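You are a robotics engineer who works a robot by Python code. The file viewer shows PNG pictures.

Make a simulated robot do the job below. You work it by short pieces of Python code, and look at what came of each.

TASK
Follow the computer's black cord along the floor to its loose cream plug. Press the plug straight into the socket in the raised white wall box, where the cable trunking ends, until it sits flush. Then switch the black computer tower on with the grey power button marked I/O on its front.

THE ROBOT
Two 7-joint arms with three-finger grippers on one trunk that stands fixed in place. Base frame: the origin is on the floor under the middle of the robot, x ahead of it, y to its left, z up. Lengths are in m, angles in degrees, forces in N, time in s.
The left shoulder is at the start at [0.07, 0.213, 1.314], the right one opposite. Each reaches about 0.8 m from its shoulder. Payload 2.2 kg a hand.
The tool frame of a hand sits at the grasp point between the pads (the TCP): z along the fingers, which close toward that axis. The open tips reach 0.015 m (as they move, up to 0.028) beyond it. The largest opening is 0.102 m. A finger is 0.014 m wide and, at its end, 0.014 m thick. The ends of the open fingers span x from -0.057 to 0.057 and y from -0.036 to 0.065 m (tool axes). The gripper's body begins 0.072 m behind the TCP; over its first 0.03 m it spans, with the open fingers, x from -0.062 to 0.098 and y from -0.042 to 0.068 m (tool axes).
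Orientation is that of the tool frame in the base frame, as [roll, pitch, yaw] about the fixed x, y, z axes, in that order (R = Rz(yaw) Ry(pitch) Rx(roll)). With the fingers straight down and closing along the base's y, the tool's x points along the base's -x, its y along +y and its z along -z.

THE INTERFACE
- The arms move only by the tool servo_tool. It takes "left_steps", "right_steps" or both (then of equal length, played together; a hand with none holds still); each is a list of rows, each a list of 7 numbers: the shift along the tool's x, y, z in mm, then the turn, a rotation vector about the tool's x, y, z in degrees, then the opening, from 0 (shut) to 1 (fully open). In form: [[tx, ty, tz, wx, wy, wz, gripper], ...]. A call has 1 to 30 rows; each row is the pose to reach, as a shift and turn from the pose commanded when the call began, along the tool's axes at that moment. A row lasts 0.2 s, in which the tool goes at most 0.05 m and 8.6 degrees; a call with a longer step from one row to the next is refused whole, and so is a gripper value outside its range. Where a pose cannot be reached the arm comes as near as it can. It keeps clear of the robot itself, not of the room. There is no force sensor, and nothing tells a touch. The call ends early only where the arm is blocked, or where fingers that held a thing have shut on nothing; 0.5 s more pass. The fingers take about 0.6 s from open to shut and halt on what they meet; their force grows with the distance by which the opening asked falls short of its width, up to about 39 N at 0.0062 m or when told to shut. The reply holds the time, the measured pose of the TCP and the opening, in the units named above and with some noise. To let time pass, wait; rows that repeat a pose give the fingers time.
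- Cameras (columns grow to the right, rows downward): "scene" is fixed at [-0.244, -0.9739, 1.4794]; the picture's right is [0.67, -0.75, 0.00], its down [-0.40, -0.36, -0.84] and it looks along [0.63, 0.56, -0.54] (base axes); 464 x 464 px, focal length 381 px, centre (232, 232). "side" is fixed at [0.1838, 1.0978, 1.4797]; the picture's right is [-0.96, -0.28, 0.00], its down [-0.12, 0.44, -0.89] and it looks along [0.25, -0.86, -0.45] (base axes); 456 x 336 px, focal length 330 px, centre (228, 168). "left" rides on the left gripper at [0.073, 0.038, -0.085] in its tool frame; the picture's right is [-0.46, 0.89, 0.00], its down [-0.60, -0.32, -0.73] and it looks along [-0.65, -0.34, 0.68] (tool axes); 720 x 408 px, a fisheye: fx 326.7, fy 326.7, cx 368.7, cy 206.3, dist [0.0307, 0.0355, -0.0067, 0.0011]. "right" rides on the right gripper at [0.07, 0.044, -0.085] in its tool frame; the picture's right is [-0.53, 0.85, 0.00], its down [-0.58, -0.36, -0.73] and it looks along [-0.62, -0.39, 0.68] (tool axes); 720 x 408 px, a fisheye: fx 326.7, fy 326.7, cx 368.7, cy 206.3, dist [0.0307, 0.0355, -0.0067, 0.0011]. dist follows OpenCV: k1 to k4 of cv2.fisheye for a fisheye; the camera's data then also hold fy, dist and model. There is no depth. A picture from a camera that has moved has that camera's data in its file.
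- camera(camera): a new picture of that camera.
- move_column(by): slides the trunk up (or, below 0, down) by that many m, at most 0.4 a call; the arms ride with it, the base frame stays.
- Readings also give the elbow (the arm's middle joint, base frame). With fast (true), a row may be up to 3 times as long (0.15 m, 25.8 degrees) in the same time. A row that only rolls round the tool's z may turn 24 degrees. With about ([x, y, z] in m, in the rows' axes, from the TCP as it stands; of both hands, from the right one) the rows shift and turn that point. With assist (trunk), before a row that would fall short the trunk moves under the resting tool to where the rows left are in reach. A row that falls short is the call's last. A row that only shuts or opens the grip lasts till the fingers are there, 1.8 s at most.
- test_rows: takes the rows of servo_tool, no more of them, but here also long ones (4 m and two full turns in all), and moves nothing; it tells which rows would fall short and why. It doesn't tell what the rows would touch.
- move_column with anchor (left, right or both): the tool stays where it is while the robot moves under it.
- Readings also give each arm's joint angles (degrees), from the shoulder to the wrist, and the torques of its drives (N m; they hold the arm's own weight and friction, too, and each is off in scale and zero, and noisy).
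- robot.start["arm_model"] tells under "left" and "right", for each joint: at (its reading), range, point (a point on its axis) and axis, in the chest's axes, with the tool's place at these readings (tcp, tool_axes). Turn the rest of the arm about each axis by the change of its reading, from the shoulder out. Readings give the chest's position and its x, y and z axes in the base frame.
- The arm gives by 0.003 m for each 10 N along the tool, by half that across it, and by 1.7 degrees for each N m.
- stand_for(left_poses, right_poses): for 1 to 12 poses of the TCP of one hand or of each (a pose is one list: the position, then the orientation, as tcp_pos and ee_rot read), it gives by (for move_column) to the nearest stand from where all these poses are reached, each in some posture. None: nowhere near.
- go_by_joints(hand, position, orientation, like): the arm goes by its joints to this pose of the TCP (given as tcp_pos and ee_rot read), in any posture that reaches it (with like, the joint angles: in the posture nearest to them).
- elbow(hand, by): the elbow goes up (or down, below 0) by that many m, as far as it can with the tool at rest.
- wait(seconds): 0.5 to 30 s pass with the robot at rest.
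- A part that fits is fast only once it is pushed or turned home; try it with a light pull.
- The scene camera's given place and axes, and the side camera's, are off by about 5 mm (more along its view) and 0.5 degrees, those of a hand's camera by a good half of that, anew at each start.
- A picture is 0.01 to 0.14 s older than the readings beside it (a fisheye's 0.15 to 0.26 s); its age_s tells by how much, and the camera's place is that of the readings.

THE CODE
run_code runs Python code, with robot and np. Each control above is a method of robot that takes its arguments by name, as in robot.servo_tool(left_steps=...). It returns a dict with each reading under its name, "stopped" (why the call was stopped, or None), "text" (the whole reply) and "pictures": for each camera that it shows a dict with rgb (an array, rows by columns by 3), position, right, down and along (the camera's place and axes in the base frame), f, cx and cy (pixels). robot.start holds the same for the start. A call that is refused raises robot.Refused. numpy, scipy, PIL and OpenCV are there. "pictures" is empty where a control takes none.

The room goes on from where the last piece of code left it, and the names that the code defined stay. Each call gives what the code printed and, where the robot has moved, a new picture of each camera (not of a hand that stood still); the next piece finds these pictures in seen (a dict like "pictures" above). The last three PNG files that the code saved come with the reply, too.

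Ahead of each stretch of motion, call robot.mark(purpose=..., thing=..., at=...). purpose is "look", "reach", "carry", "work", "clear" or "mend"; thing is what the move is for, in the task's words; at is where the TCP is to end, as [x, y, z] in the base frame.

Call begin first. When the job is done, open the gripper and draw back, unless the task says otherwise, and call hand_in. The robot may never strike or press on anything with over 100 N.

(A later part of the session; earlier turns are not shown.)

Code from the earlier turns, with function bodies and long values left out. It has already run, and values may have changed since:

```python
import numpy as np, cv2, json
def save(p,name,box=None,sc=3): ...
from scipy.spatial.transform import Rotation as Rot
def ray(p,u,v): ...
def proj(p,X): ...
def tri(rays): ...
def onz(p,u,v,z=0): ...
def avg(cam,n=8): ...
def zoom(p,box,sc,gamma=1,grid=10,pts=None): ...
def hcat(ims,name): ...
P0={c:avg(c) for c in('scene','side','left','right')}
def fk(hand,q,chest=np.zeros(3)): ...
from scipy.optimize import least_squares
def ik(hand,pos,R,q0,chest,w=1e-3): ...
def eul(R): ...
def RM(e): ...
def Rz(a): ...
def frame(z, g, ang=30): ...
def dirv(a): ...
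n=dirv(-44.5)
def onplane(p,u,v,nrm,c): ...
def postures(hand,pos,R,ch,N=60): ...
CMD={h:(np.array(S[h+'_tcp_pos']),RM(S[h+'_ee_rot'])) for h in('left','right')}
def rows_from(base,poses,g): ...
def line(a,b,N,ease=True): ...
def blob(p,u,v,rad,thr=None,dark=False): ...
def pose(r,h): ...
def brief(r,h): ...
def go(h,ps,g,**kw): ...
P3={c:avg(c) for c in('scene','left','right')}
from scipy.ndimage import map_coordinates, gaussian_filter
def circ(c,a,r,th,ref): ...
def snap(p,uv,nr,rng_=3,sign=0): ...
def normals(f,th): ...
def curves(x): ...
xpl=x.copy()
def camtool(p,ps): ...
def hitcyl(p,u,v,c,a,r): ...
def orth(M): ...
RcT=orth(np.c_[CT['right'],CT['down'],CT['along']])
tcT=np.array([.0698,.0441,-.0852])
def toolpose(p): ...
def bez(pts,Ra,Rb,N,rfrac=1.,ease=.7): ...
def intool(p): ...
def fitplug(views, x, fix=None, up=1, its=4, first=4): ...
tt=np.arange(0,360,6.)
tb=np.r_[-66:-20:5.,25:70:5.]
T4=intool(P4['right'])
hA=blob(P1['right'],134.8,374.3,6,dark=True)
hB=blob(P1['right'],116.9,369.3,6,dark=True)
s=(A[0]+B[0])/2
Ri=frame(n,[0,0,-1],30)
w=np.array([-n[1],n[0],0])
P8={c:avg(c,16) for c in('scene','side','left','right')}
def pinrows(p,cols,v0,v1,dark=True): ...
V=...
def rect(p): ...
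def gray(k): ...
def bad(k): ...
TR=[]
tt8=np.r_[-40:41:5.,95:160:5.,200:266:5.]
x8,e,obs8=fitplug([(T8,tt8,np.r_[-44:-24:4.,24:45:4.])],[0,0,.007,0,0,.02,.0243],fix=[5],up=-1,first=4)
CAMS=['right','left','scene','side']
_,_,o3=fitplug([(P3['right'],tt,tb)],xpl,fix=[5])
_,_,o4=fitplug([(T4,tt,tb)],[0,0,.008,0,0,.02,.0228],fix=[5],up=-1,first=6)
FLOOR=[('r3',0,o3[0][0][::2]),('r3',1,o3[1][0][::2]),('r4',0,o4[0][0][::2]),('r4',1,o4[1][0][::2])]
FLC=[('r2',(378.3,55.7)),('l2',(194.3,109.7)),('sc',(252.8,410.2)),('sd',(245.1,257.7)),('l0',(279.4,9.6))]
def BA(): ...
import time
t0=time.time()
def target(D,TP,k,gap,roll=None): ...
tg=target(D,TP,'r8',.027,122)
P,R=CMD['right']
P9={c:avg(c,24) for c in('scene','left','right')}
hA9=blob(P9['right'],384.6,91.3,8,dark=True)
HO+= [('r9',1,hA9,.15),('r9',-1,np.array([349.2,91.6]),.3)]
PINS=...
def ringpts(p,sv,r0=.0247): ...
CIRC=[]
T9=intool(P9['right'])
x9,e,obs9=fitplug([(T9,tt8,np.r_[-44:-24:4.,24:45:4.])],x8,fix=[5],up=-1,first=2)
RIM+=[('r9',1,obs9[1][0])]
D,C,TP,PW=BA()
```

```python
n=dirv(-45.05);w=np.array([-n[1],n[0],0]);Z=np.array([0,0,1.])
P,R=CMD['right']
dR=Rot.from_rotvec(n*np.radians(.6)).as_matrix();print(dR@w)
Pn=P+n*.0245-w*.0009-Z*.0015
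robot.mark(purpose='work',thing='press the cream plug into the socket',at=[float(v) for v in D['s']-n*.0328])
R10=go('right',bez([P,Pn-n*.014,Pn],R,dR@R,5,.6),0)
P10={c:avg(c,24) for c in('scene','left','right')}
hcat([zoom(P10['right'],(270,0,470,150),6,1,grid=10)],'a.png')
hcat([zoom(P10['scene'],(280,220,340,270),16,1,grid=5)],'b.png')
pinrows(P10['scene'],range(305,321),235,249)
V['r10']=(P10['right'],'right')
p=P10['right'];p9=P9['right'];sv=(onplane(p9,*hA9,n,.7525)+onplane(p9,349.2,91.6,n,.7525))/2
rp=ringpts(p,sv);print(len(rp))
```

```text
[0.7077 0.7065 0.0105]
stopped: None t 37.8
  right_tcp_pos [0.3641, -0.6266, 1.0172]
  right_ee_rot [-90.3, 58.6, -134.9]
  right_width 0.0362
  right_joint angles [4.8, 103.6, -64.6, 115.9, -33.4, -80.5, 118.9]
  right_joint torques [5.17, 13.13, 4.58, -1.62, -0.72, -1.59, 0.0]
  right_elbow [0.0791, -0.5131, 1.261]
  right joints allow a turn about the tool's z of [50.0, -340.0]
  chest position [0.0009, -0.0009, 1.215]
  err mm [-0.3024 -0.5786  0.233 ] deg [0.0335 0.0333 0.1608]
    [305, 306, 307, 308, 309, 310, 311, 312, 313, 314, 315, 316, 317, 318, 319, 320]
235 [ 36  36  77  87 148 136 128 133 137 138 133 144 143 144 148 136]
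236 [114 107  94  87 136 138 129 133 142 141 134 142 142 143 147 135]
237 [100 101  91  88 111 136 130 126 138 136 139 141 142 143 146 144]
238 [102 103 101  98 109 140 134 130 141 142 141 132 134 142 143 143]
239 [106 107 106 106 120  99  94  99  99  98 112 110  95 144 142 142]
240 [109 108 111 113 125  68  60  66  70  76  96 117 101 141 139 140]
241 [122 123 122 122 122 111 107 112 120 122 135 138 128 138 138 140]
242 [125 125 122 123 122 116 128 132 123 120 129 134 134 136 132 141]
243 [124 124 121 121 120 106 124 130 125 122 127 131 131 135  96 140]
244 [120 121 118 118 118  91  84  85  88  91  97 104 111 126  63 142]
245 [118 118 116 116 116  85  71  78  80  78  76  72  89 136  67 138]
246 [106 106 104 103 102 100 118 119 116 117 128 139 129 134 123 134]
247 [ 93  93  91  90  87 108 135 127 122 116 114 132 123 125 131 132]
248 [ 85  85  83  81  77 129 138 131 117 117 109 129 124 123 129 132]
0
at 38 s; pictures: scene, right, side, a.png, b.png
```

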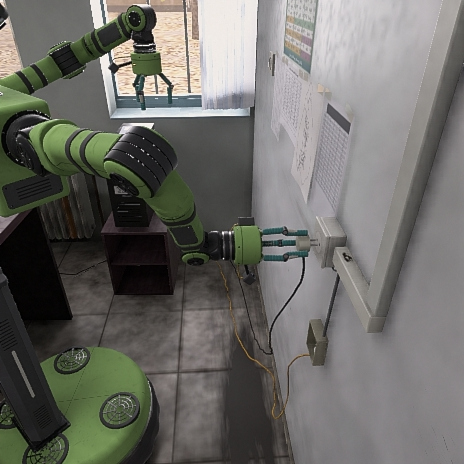

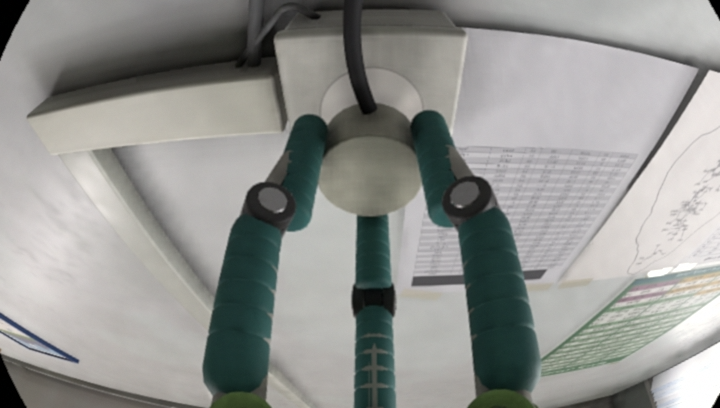

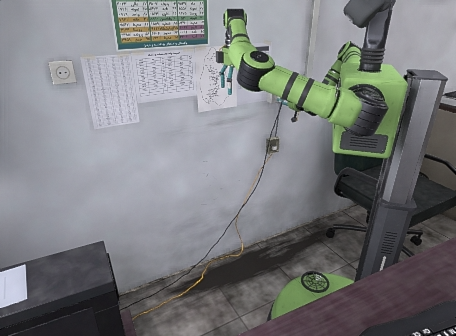

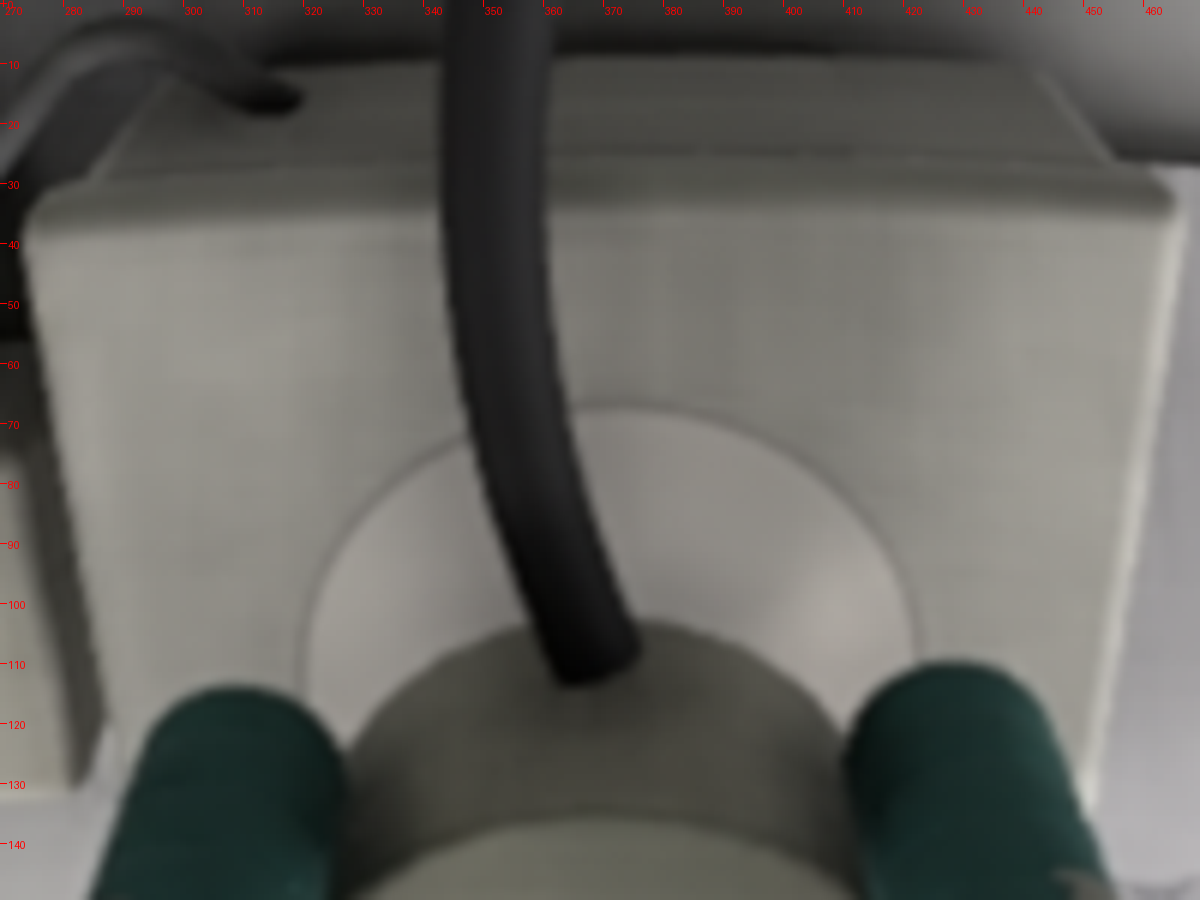

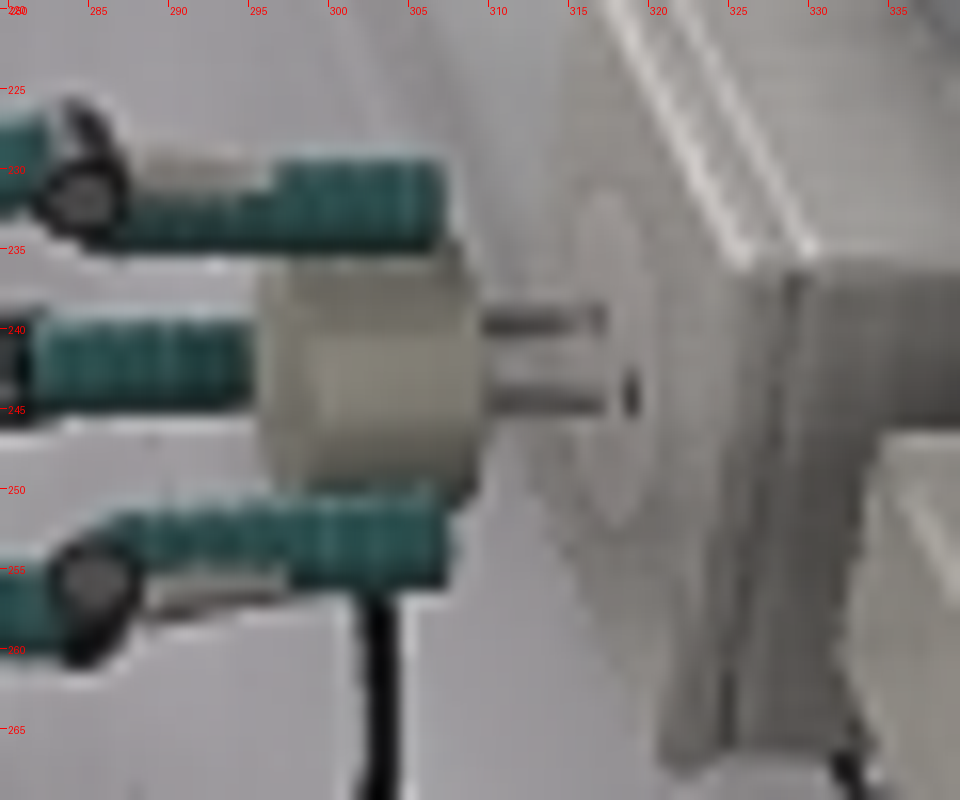

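```python
def ringpts2(p,sv,r0=.0248,m=.002):
    g=gaussian_filter(p['rgbf'].mean(2),.6);g2=gaussian_filter(p['rgbf'].mean(2),1.8);out=[]
    for th in np.arange(0,360,8.):
        rs=np.linspace(r0-m,r0+m,61);uv=np.array([proj(p,circ(sv,n,r,th,np.array([0,0,1.])))[0] for r in rs])
        if uv[30,1]>112 or 342<uv[30,0]<374: continue
        v=map_coordinates(g-g2,uv.T[::-1],order=3,prefilter=False);v0=map_coordinates(g,uv.T[::-1],order=1).min();i=v.argmin()
        if 3<i<57 and v0>80: out.append(uv[i])
    return np.array(out)
rp=ringpts2(p,sv);print(len(rp))
CIRC+=[('r10',rp)]
PINS+=[('r10',1,1.,(315.2,239.65),.45,.15),('r10',-1,1.,(317.3,244.6),.35,.15),('r10',1,.55,(312,239.8),2,.15),('r10',-1,.3,(312,244.55),2,.15)]
D,C,TP,PW=BA()
hcat([zoom(P10['right'],(300,50,440,150),8,1,grid=10,pts=rp)],'a.png')
```

```text
7
{'prior': 0.47, 'wall': 0.98, 'holes': 0.49, 'pins': 0.65, 'rim': 0.34, 'ring': 0.36, 'floor': 0.32}
holes [ 0.  -0.5  0.4  0.2 -0.1 -0.4  0.5  0.4 -1.4 -0.6 -0.1 -0.3  0.3 -0.2  0.3  0.2 -0.4  0.   0.4 -0.1 -0.5  1.1  0.5  0.2 -0.3  0.7] pins [ 0.2  0.5  0.4  0.6 -0.3  0.5 -0.  -1.2 -1.  -0.2  0.4  0.4  0.5  0.2  0.9  1.  -0.  -0.  -0.1  0.6 -0.8 -0.5 -0.9 -1.7 -0.4 -0.7 -0.3 -0.1]
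right [-0.0006 -0.0031  0.0032 -0.0025  0.0018  0.001 ] [0.0004 0.0006 0.0005 0.0015 0.0012 0.0011]
left [-0.0018 -0.0017 -0.0015 -0.0042 -0.0052  0.0044] [0.0014 0.0012 0.0012 0.0017 0.0021 0.0017]
scene [ 0.0028 -0.0036 -0.0061  0.0042  0.0087  0.0022] [0.0019 0.0012 0.0014 0.0011 0.0018 0.0013]
side [ 0.0006  0.0011 -0.0051 -0.006   0.0044  0.0002] [0.0043 0.0041 0.0032 0.0023 0.0024 0.0018]
s [ 0.4022 -0.6629  1.0175] [0.0005 0.0006 0.0005]
yaw [-45.0392] [0.1031]
d [0.7969] [0.0008]
hs [0.0094] [0.0001]
ring [0.0248] [0.0001]
plug [ -0.       0.0001   0.0094   0.0014  -0.0042   0.0198   0.0231   0.0177 120.9599] [0.0003 0.0003 0.0007 0.0062 0.0074 0.0001 0.0003 0.0007 0.7816]
fl [ 0.502  -0.4414  0.0406 -0.0294  0.0079] [0.0006 0.0006 0.0008 0.0086 0.0094]
r10 tip-socket n,w,z mm; axis w,z deg; roll [-4.4828 -1.0553  0.4707 -0.0529  0.0331 -0.3539] [0.5935 0.2584 0.3872 0.4328 0.3735 0.7826]
at 38 s; pictures: a.png
```

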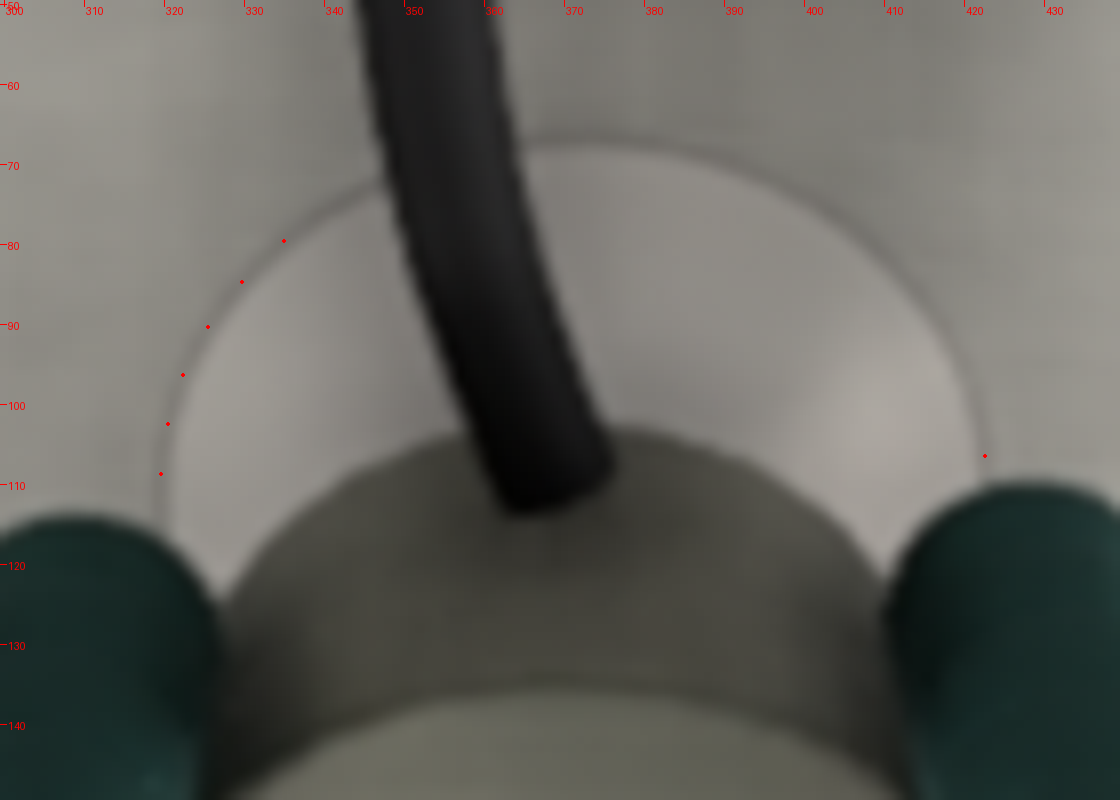

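```python
P,R=CMD['right'];Pm=P+w*.001-Z*.0001;P_mouth=Pm.copy()
ps=[(Pm+n*d/1000,R) for d in(1,2.5,4.5,7,10,12.5,15)]
R11=go('right',ps,0)
P11={c:avg(c,16) for c in('scene','right')}
print('advance mm',(np.array(R11['right_tcp_pos'])-TP['r10'][0])@np.c_[n,w,Z]*1000,(toolpose(P11['right'])[0]-TP['r10'][0])@np.c_[n,w,Z]*1000)
print(fitplug([(intool(P11['right']),tt8,np.r_[-44:-24:4.,24:45:4.])],x8,fix=[5],up=-1,first=4)[:2])
hcat([zoom(P11['right'],(270,20,470,230),5,1,grid=10)],'a.png')
hcat([zoom(P11['scene'],(280,220,340,270),16,1,grid=5)],'b.png')
```

```text
stopped: None t 39.6
  right_tcp_pos [0.37, -0.6317, 1.0175]
  right_ee_rot [-90.2, 58.8, -135.0]
  right_width 0.0362
  right_joint angles [5.4, 102.7, -63.5, 113.5, -32.9, -78.2, 118.5]
  right_joint torques [6.88, 14.77, 6.7, -3.47, -1.05, -1.37, -0.07]
  right_elbow [0.0787, -0.5157, 1.2576]
  right joints allow a turn about the tool's z of [50.0, -340.0]
  chest position [-0.0023, 0.0022, 1.2146]
  err mm [-5.7075  4.2308  0.633 ] deg [ 0.1381 -0.145  -0.0246]
advance mm [ 9.8384  0.4109 -0.5387] [11.5926  1.0399 -0.4249]
(array([-0.0003,  0.0005,  0.0057, -0.0087,  0.0015,  0.02  ,  0.0228]), np.float64(0.4804311121707542))
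at 40 s; pictures: scene, right, side, a.png, b.png
```

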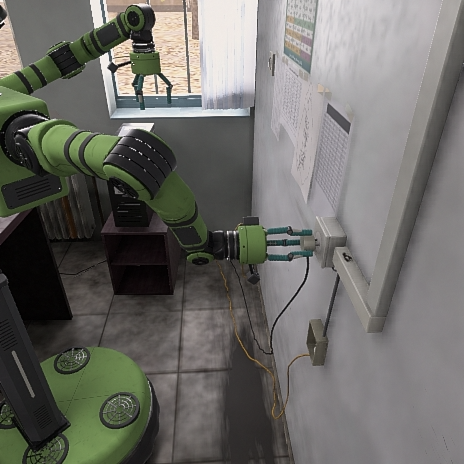

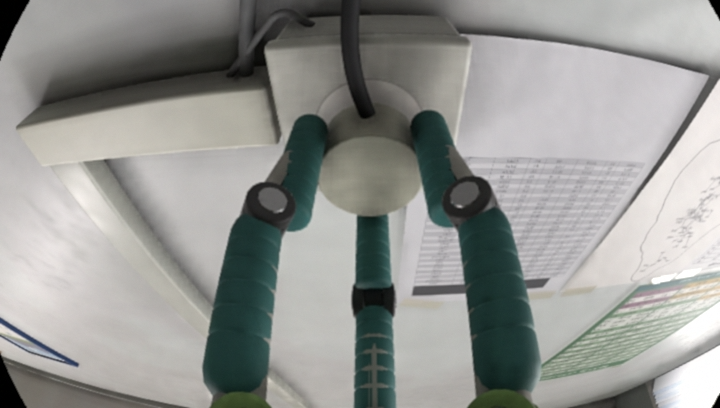

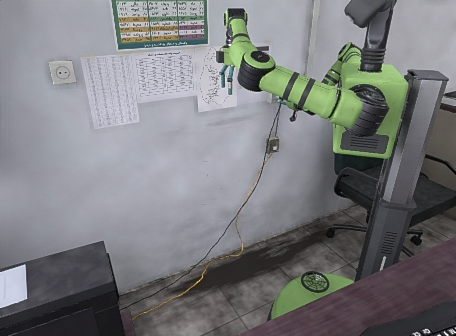

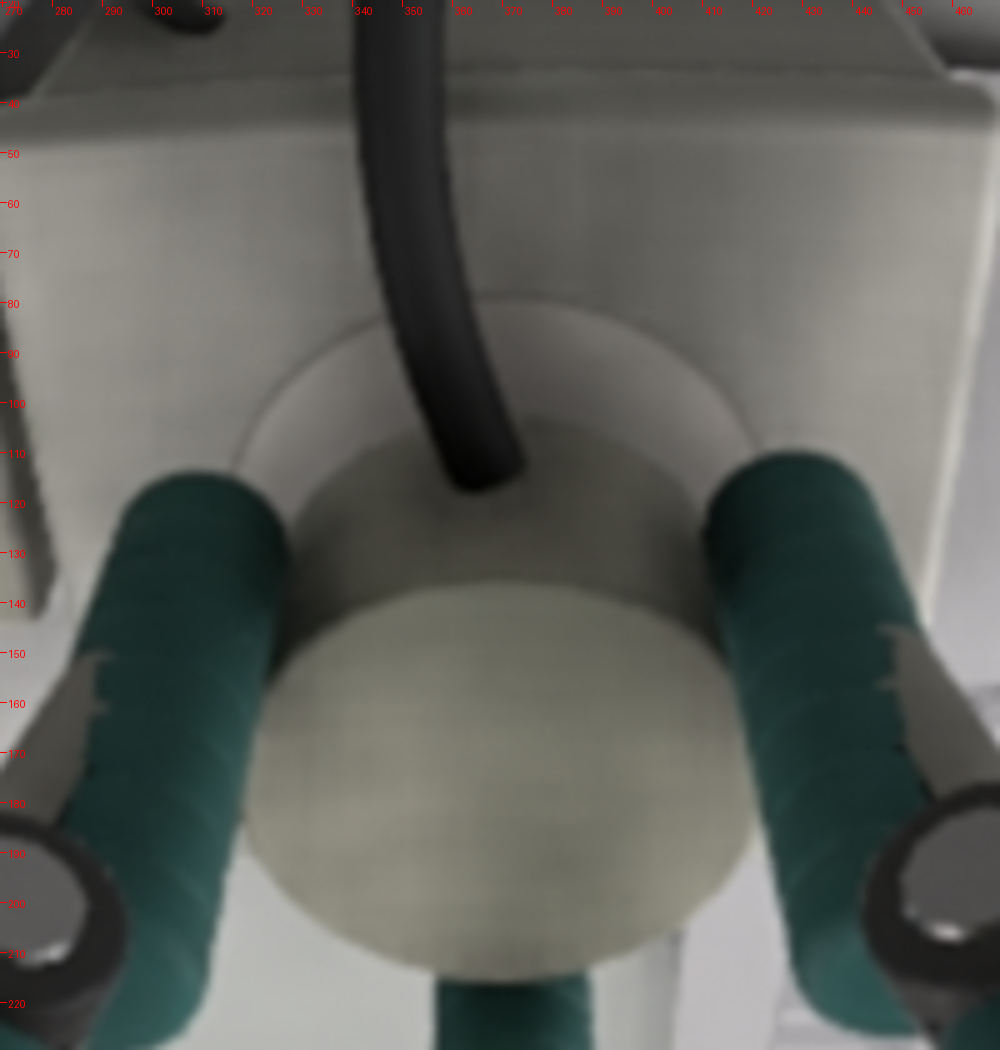

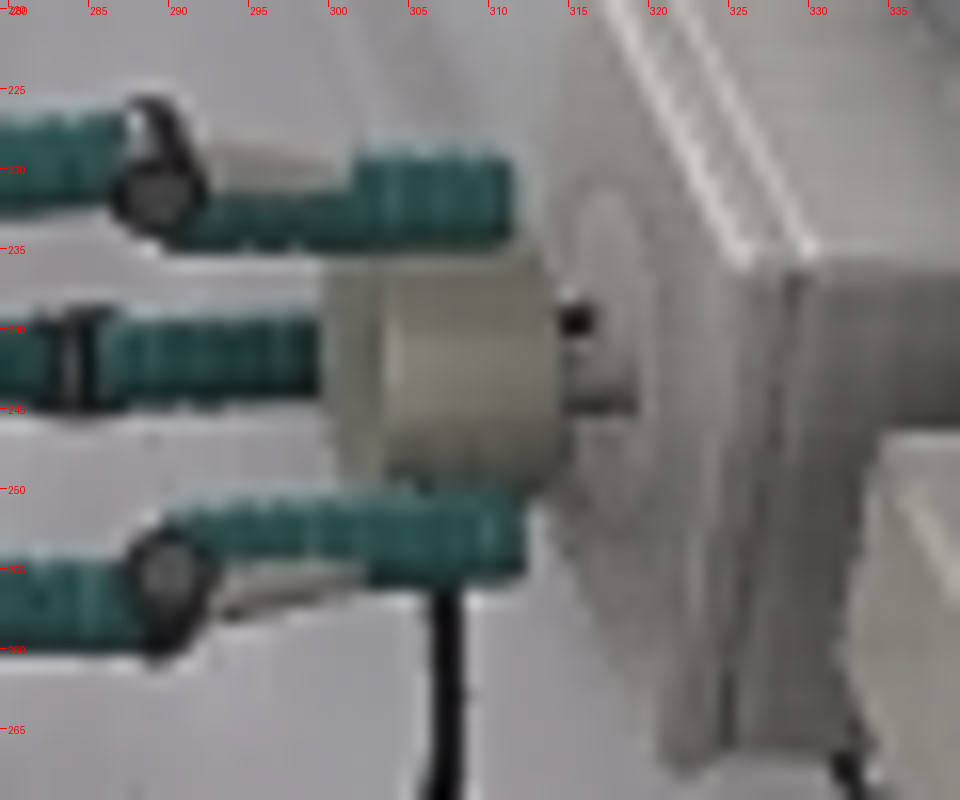

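```python
ps=[(P_mouth+n*d/1000,R) for d in(18,21,24,27,29.5,31.5,32.5)]
R12=go('right',ps,0)
P12={c:avg(c,16) for c in('scene','right','left')}
def show(Rk,Pk):
    print('advance mm',(np.array(Rk['right_tcp_pos'])-TP['r10'][0])@np.c_[n,w,Z]*1000,(toolpose(Pk['right'])[0]-TP['r10'][0])@np.c_[n,w,Z]*1000)
    print(fitplug([(intool(Pk['right']),tt8,None)],x8,fix=[5,6],up=-1,first=4)[:2])
    hcat([zoom(Pk['right'],(270,20,470,230),5,.7,grid=10)],'a.png')
    hcat([zoom(Pk['scene'],(280,220,340,270),16,1,grid=5)],'b.png')
show(R12,P12)
```

```text
stopped: None t 41.4
  right_tcp_pos [0.3783, -0.6406, 1.0187]
  right_ee_rot [-90.4, 59.0, -135.3]
  right_width 0.0362
  right_joint angles [6.0, 101.7, -62.2, 110.7, -32.4, -75.2, 118.0]
  right_joint torques [7.71, 15.73, 7.96, -4.57, -1.14, -0.61, -0.18]
  right_elbow [0.0799, -0.5175, 1.2488]
  right joints allow a turn about the tool's z of [50.0, -340.0]
  chest position [-0.0034, 0.0025, 1.2143]
  err mm [-9.771  7.716  1.833] deg [ 0.3522 -0.214  -0.1535]
advance mm [22.001  -0.0027  0.6613] [22.7484  0.3417 -0.4184]
(array([-0.0007,  0.0002,  0.0063, -0.0038,  0.0139,  0.02  ,  0.0234]), np.float64(0.5348561771382849))
at 41 s; pictures: scene, right, side, a.png, b.png
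```

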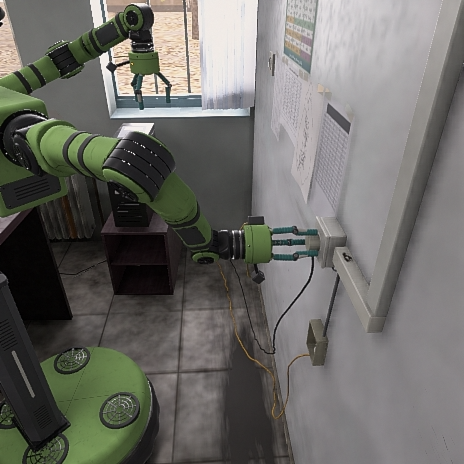

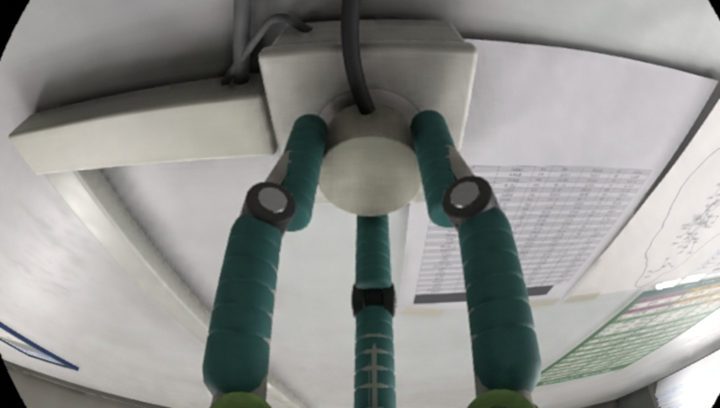

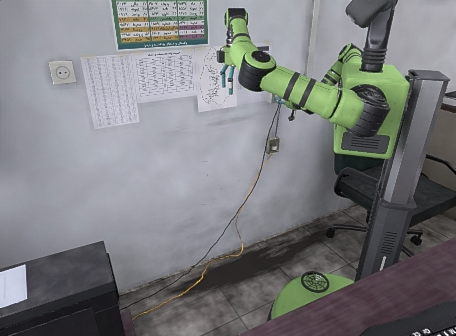

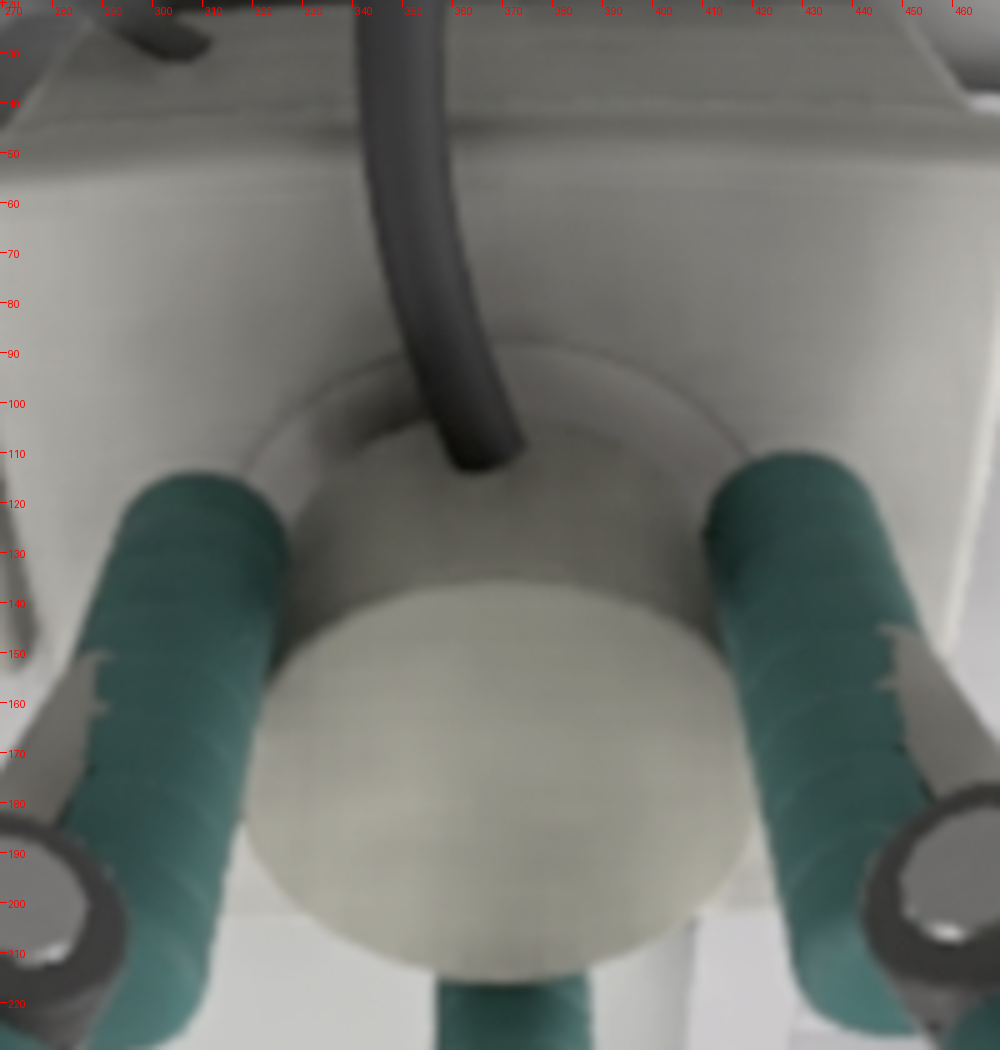

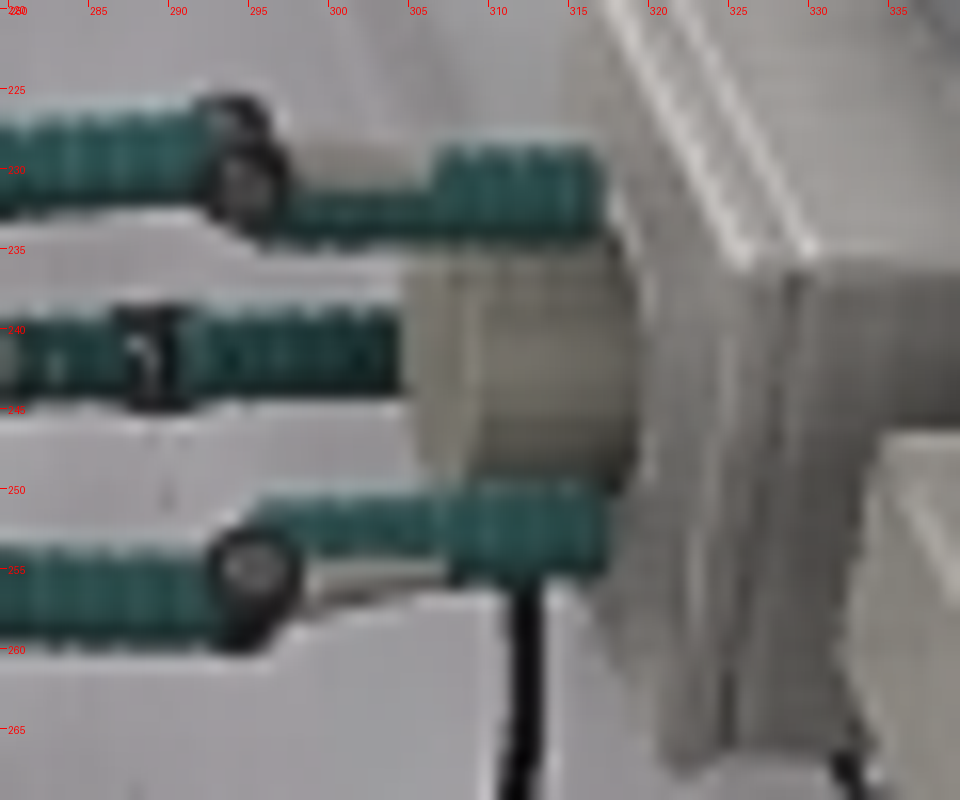

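```python
def force(hand,r,r0):
    q=np.array(r[hand+'_joint angles']);J=np.array([(fk(hand,q+np.eye(7)[i]*.1)[0]-fk(hand,q)[0])/np.radians(.1) for i in range(7)])
    return np.linalg.lstsq(J,np.array(r[hand+'_joint torques'])-r0[hand+'_joint torques'],rcond=None)[0]
B3=np.c_[n,w,Z]
print(force('right',R11,R10)@B3,force('right',R12,R10)@B3)
def shift(pa,pb,box):
    a=pa['rgbf'].mean(2)[box[1]:box[3],box[0]:box[2]].astype(np.float32);b=pb['rgbf'].mean(2)[box[1]:box[3],box[0]:box[2]].astype(np.float32)
    W=np.eye(2,3,dtype=np.float32);_,W=cv2.findTransformECC(a,b,W,cv2.MOTION_TRANSLATION,(3,100,1e-6),None,3);return W[:,2]
R13=go('right',[(P_mouth+n*d/1000,R) for d in(35,37.5,39)],0)
P13={c:avg(c,16) for c in('scene','right')}
show(R13,P13);print(force('right',R13,R10)@B3)
print('shift px',shift(P12['scene'],P13['scene'],(280,222,309,262)),shift(P12['right'],P13['right'],(440,25,500,75)),shift(P11['right'],P12['right'],(440,25,500,75)))
c,a,e=PW;pl=D['plug'];print('ring if flush',proj(C['r10'],circ(c+a*pl[6],a,.0248,[-50,0,50],-Z)))
```

```text
[9.5071 1.2579 1.0042] [16.8024  2.2374  0.4933]
stopped: None t 42.2
  right_tcp_pos [0.3786, -0.6409, 1.0189]
  right_ee_rot [-91.0, 59.0, -135.7]
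  right_width 0.0362
  right_joint angles [6.0, 101.5, -62.0, 110.0, -32.3, -74.3, 118.0]
  right_joint torques [9.09, 16.59, 9.85, -8.03, -1.23, -1.05, -0.13]
  right_elbow [0.0801, -0.5114, 1.2508]
  right joints allow a turn about the tool's z of [50.0, -340.0]
  chest position [-0.0057, 0.0048, 1.2134]
  err mm [-14.0632  12.0162   2.033 ] deg [ 0.5726  0.0032 -0.0403]
advance mm [22.4253 -0.0024  0.8613] [22.9148  1.3091 -0.0513]
(array([-0.0007,  0.0002,  0.0062, -0.0033,  0.0133,  0.02  ,  0.0234]), np.float64(0.4408671284846319))
[31.9714  1.9335 -1.369 ]
shift px [ 0.1395 -0.1034] [2.3203 2.1539] [5.6972 5.2481]
ring if flush [[320.9434 112.196 ]
 [368.3699  90.899 ]
 [416.5607 110.6182]]
at 42 s; pictures: scene, side, a.png, b.png
```

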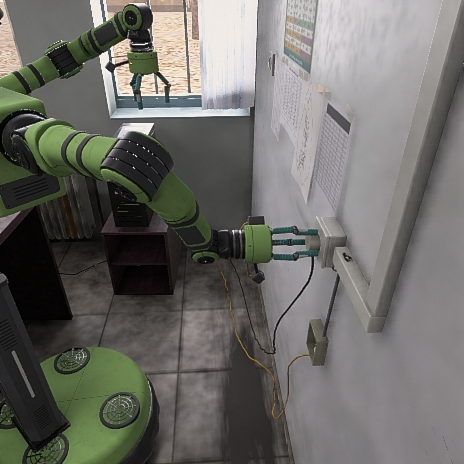

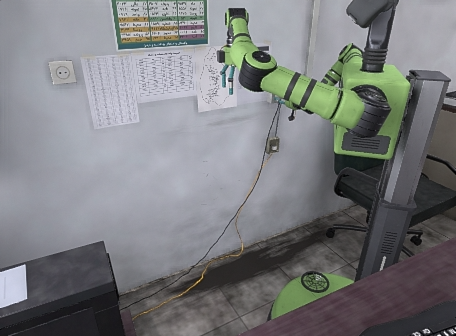

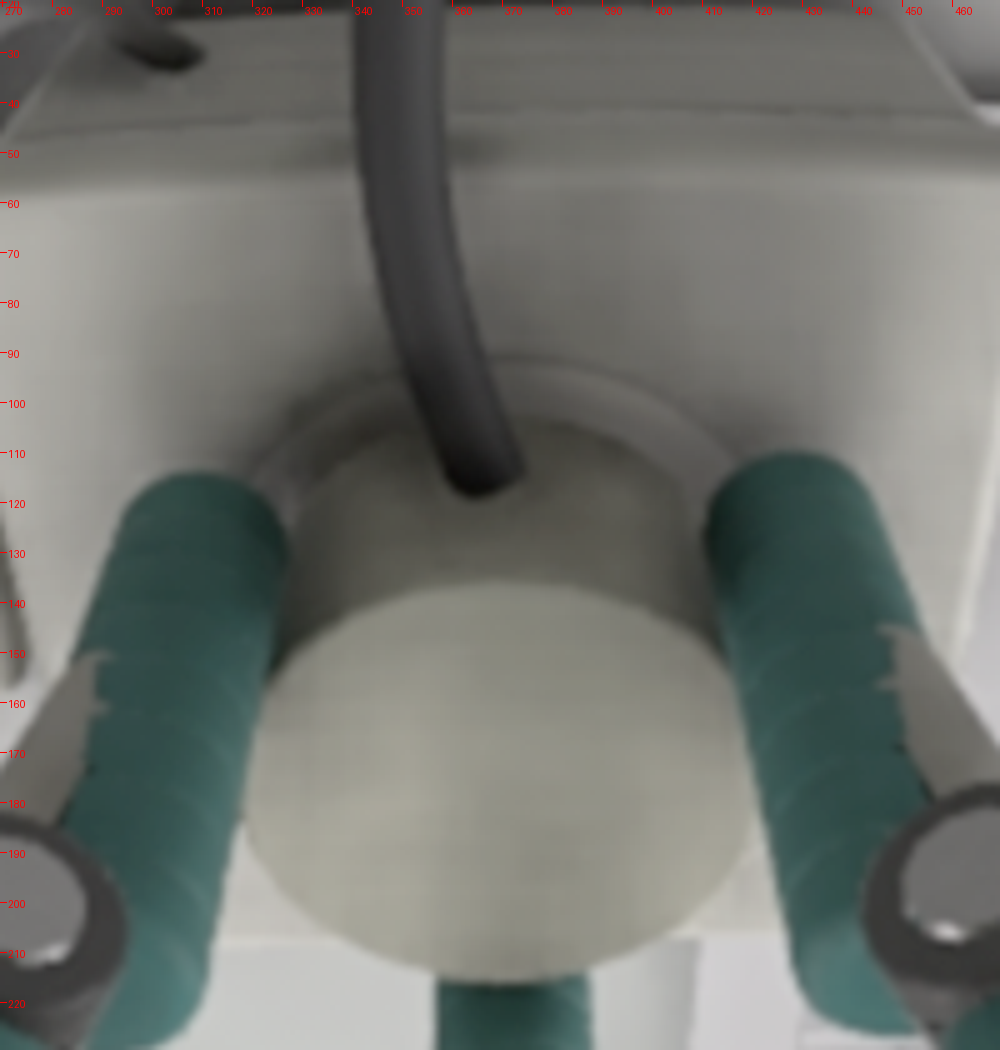

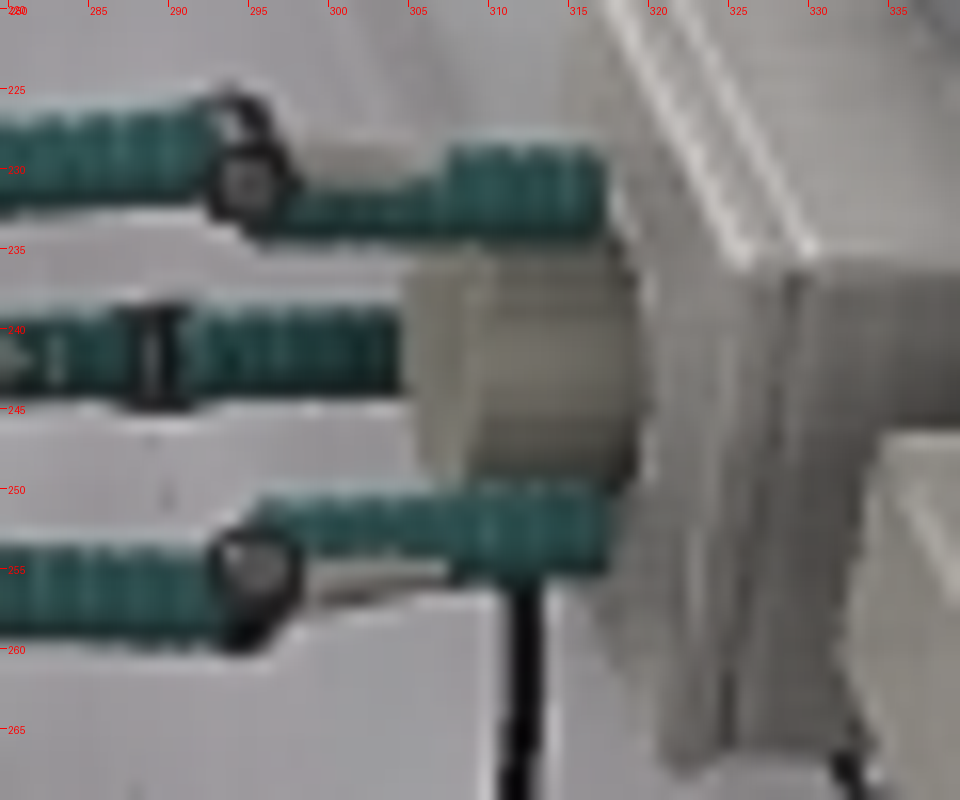

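```python
robot.mark(purpose='work',thing='light pull on the cream plug to check it holds',at=[float(v) for v in P_mouth+n*.020])
R14=go('right',[(P_mouth+n*d/1000,R) for d in(33,27,23,20.5,20)],0)
P14={c:avg(c,16) for c in('scene','right')}
show(R14,P14);print(force('right',R14,R10)@B3)
print('shift px',shift(P13['scene'],P14['scene'],(280,222,309,262)),shift(P13['right'],P14['right'],(440,25,500,75)))
```

```text
stopped: None t 43.6
  right_tcp_pos [0.3787, -0.641, 1.0189]
  right_ee_rot [-90.9, 58.9, -135.5]
  right_width 0.0362
  right_joint angles [6.0, 102.6, -62.7, 111.8, -32.4, -75.9, 118.3]
  right_joint torques [4.39, 13.78, 4.43, -1.01, -0.92, -1.69, -0.11]
  right_elbow [0.0794, -0.5139, 1.2563]
  right joints allow a turn about the tool's z of [50.0, -340.0]
  chest position [0.0006, -0.0008, 1.2139]
  err mm [-0.5399 -1.5306  2.033 ] deg [0.4657 0.0391 0.0738]
advance mm [22.5667 -0.0022  0.8613] [22.9996  1.3489 -0.1161]
(array([-0.0009,  0.0001,  0.0059, -0.0125,  0.0092,  0.02  ,  0.0234]), np.float64(0.4167962397898492))
[-4.9371 -0.9155  1.8625]
shift px [ 0.1041 -0.0177] [0.3143 0.2026]
at 44 s; pictures: scene, left, side, a.png, b.png
```

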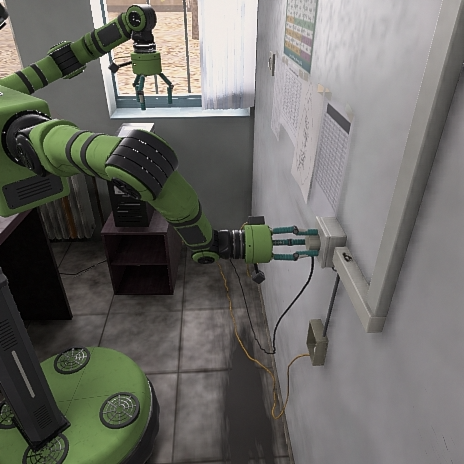

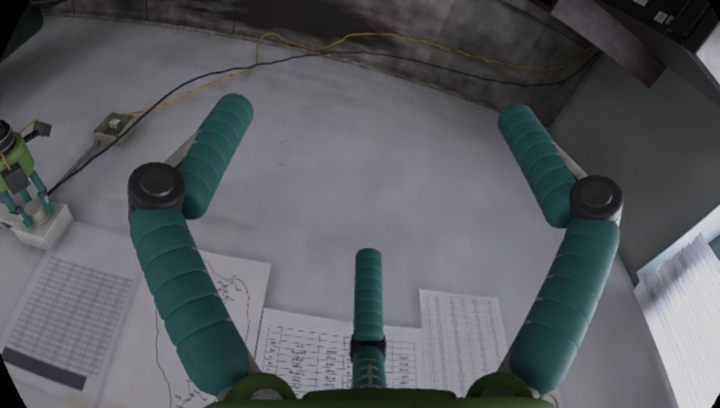

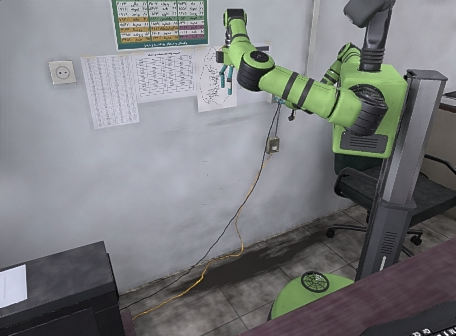

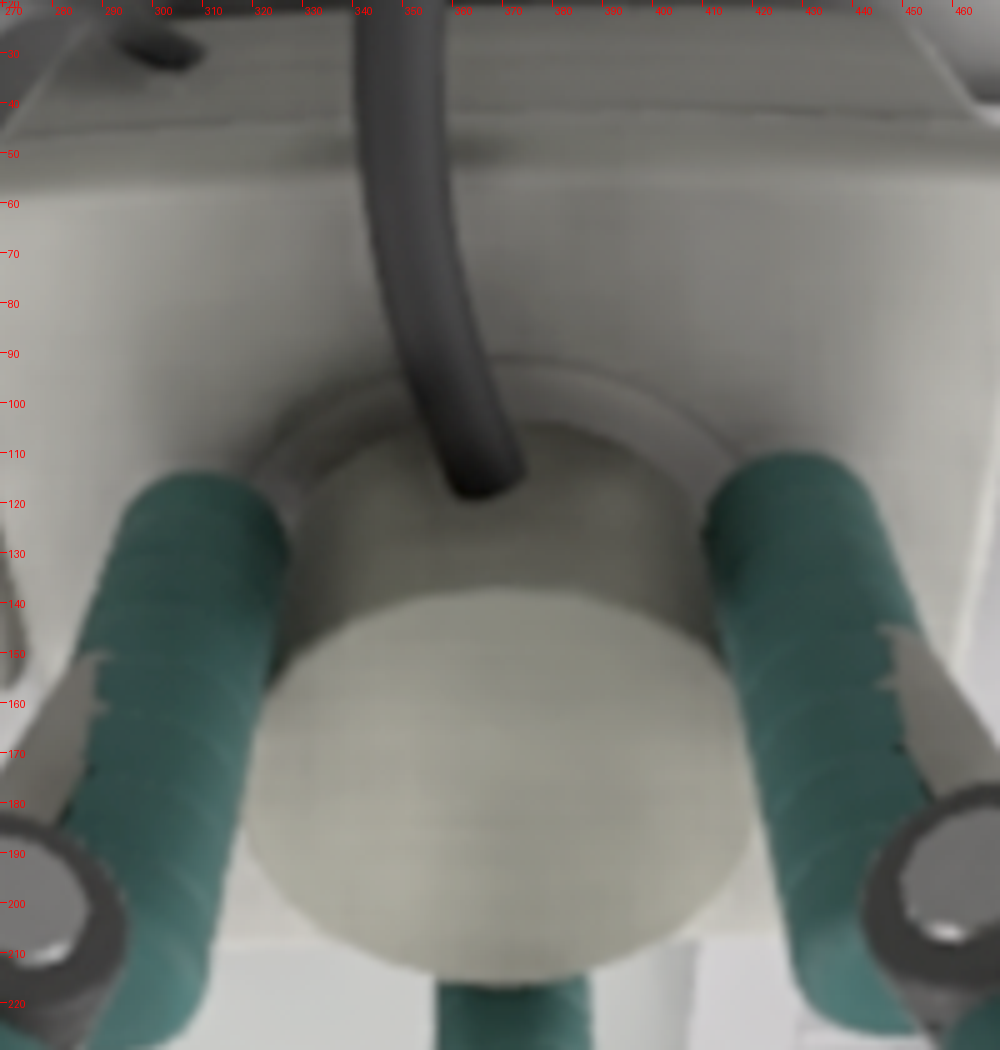

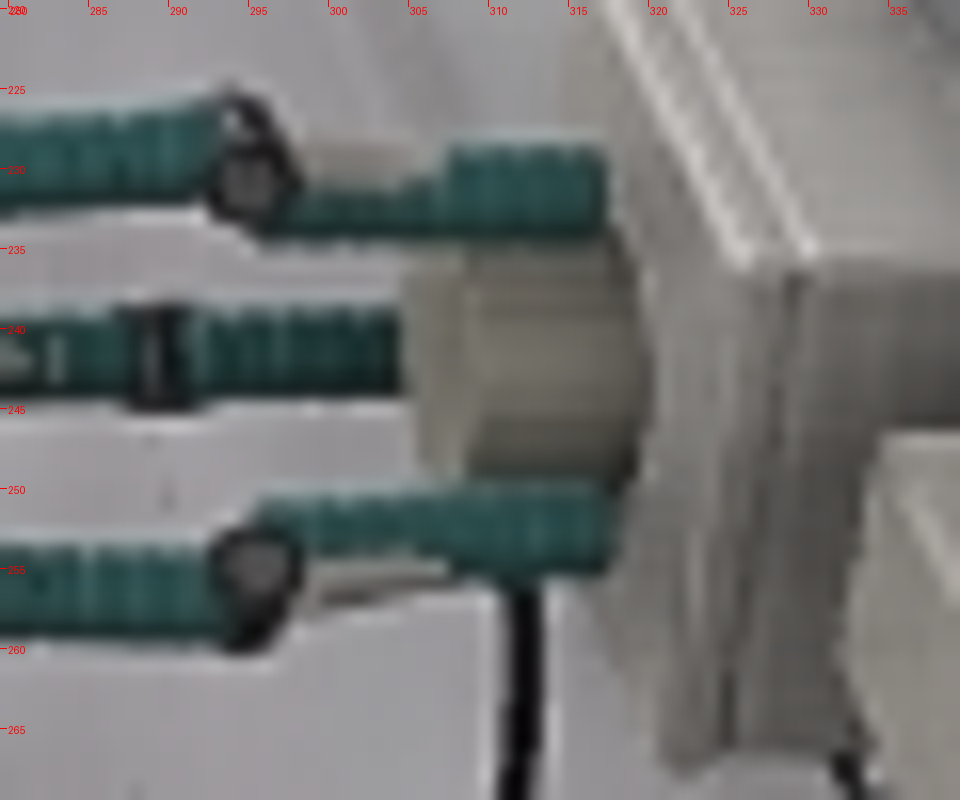

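```python
Lp=avg('left',16)
hcat([zoom(Lp,(610,0,720,70),8,.6),zoom(P0['scene'],(98,145,148,200),12,.7,grid=5)],'a.png')
csc,csd,cl0,cl8,cl1=C['sc'],C['sd'],C['l0'],C['l8'],C['l1']
print('TR',tri([ray(csc,138,151.3),ray(csd,103.5,241),ray(cl0,659,31)]))
print('BR',tri([ray(csc,148.3,226),ray(cl1,654.5,29)]))
for z in(.85,):print(onz(csc,100.5,151.3,z),onz(csc,138,151.3,z),onz(csc,153.5,122.5,z),onz(csc,122.5,122.5,z))
hcat([zoom(P8['left'],(630,0,700,50),14,.6,grid=5)],'b.png')
```

```text
TR (array([0.742 , 0.4671, 0.8467]), [0.0009690226149910316, 0.0027123170369507815, 0.002630891734981853])
BR (array([0.7357, 0.457 , 0.4464]), [0.000337032768332984, 0.000337032768332847])
[0.6224 0.5912 0.85  ] [0.7377 0.4618 0.85  ] [1.0723 0.7644 0.85  ] [0.9562 0.8941 0.85  ]
at 44 s; pictures: a.png, b.png
```

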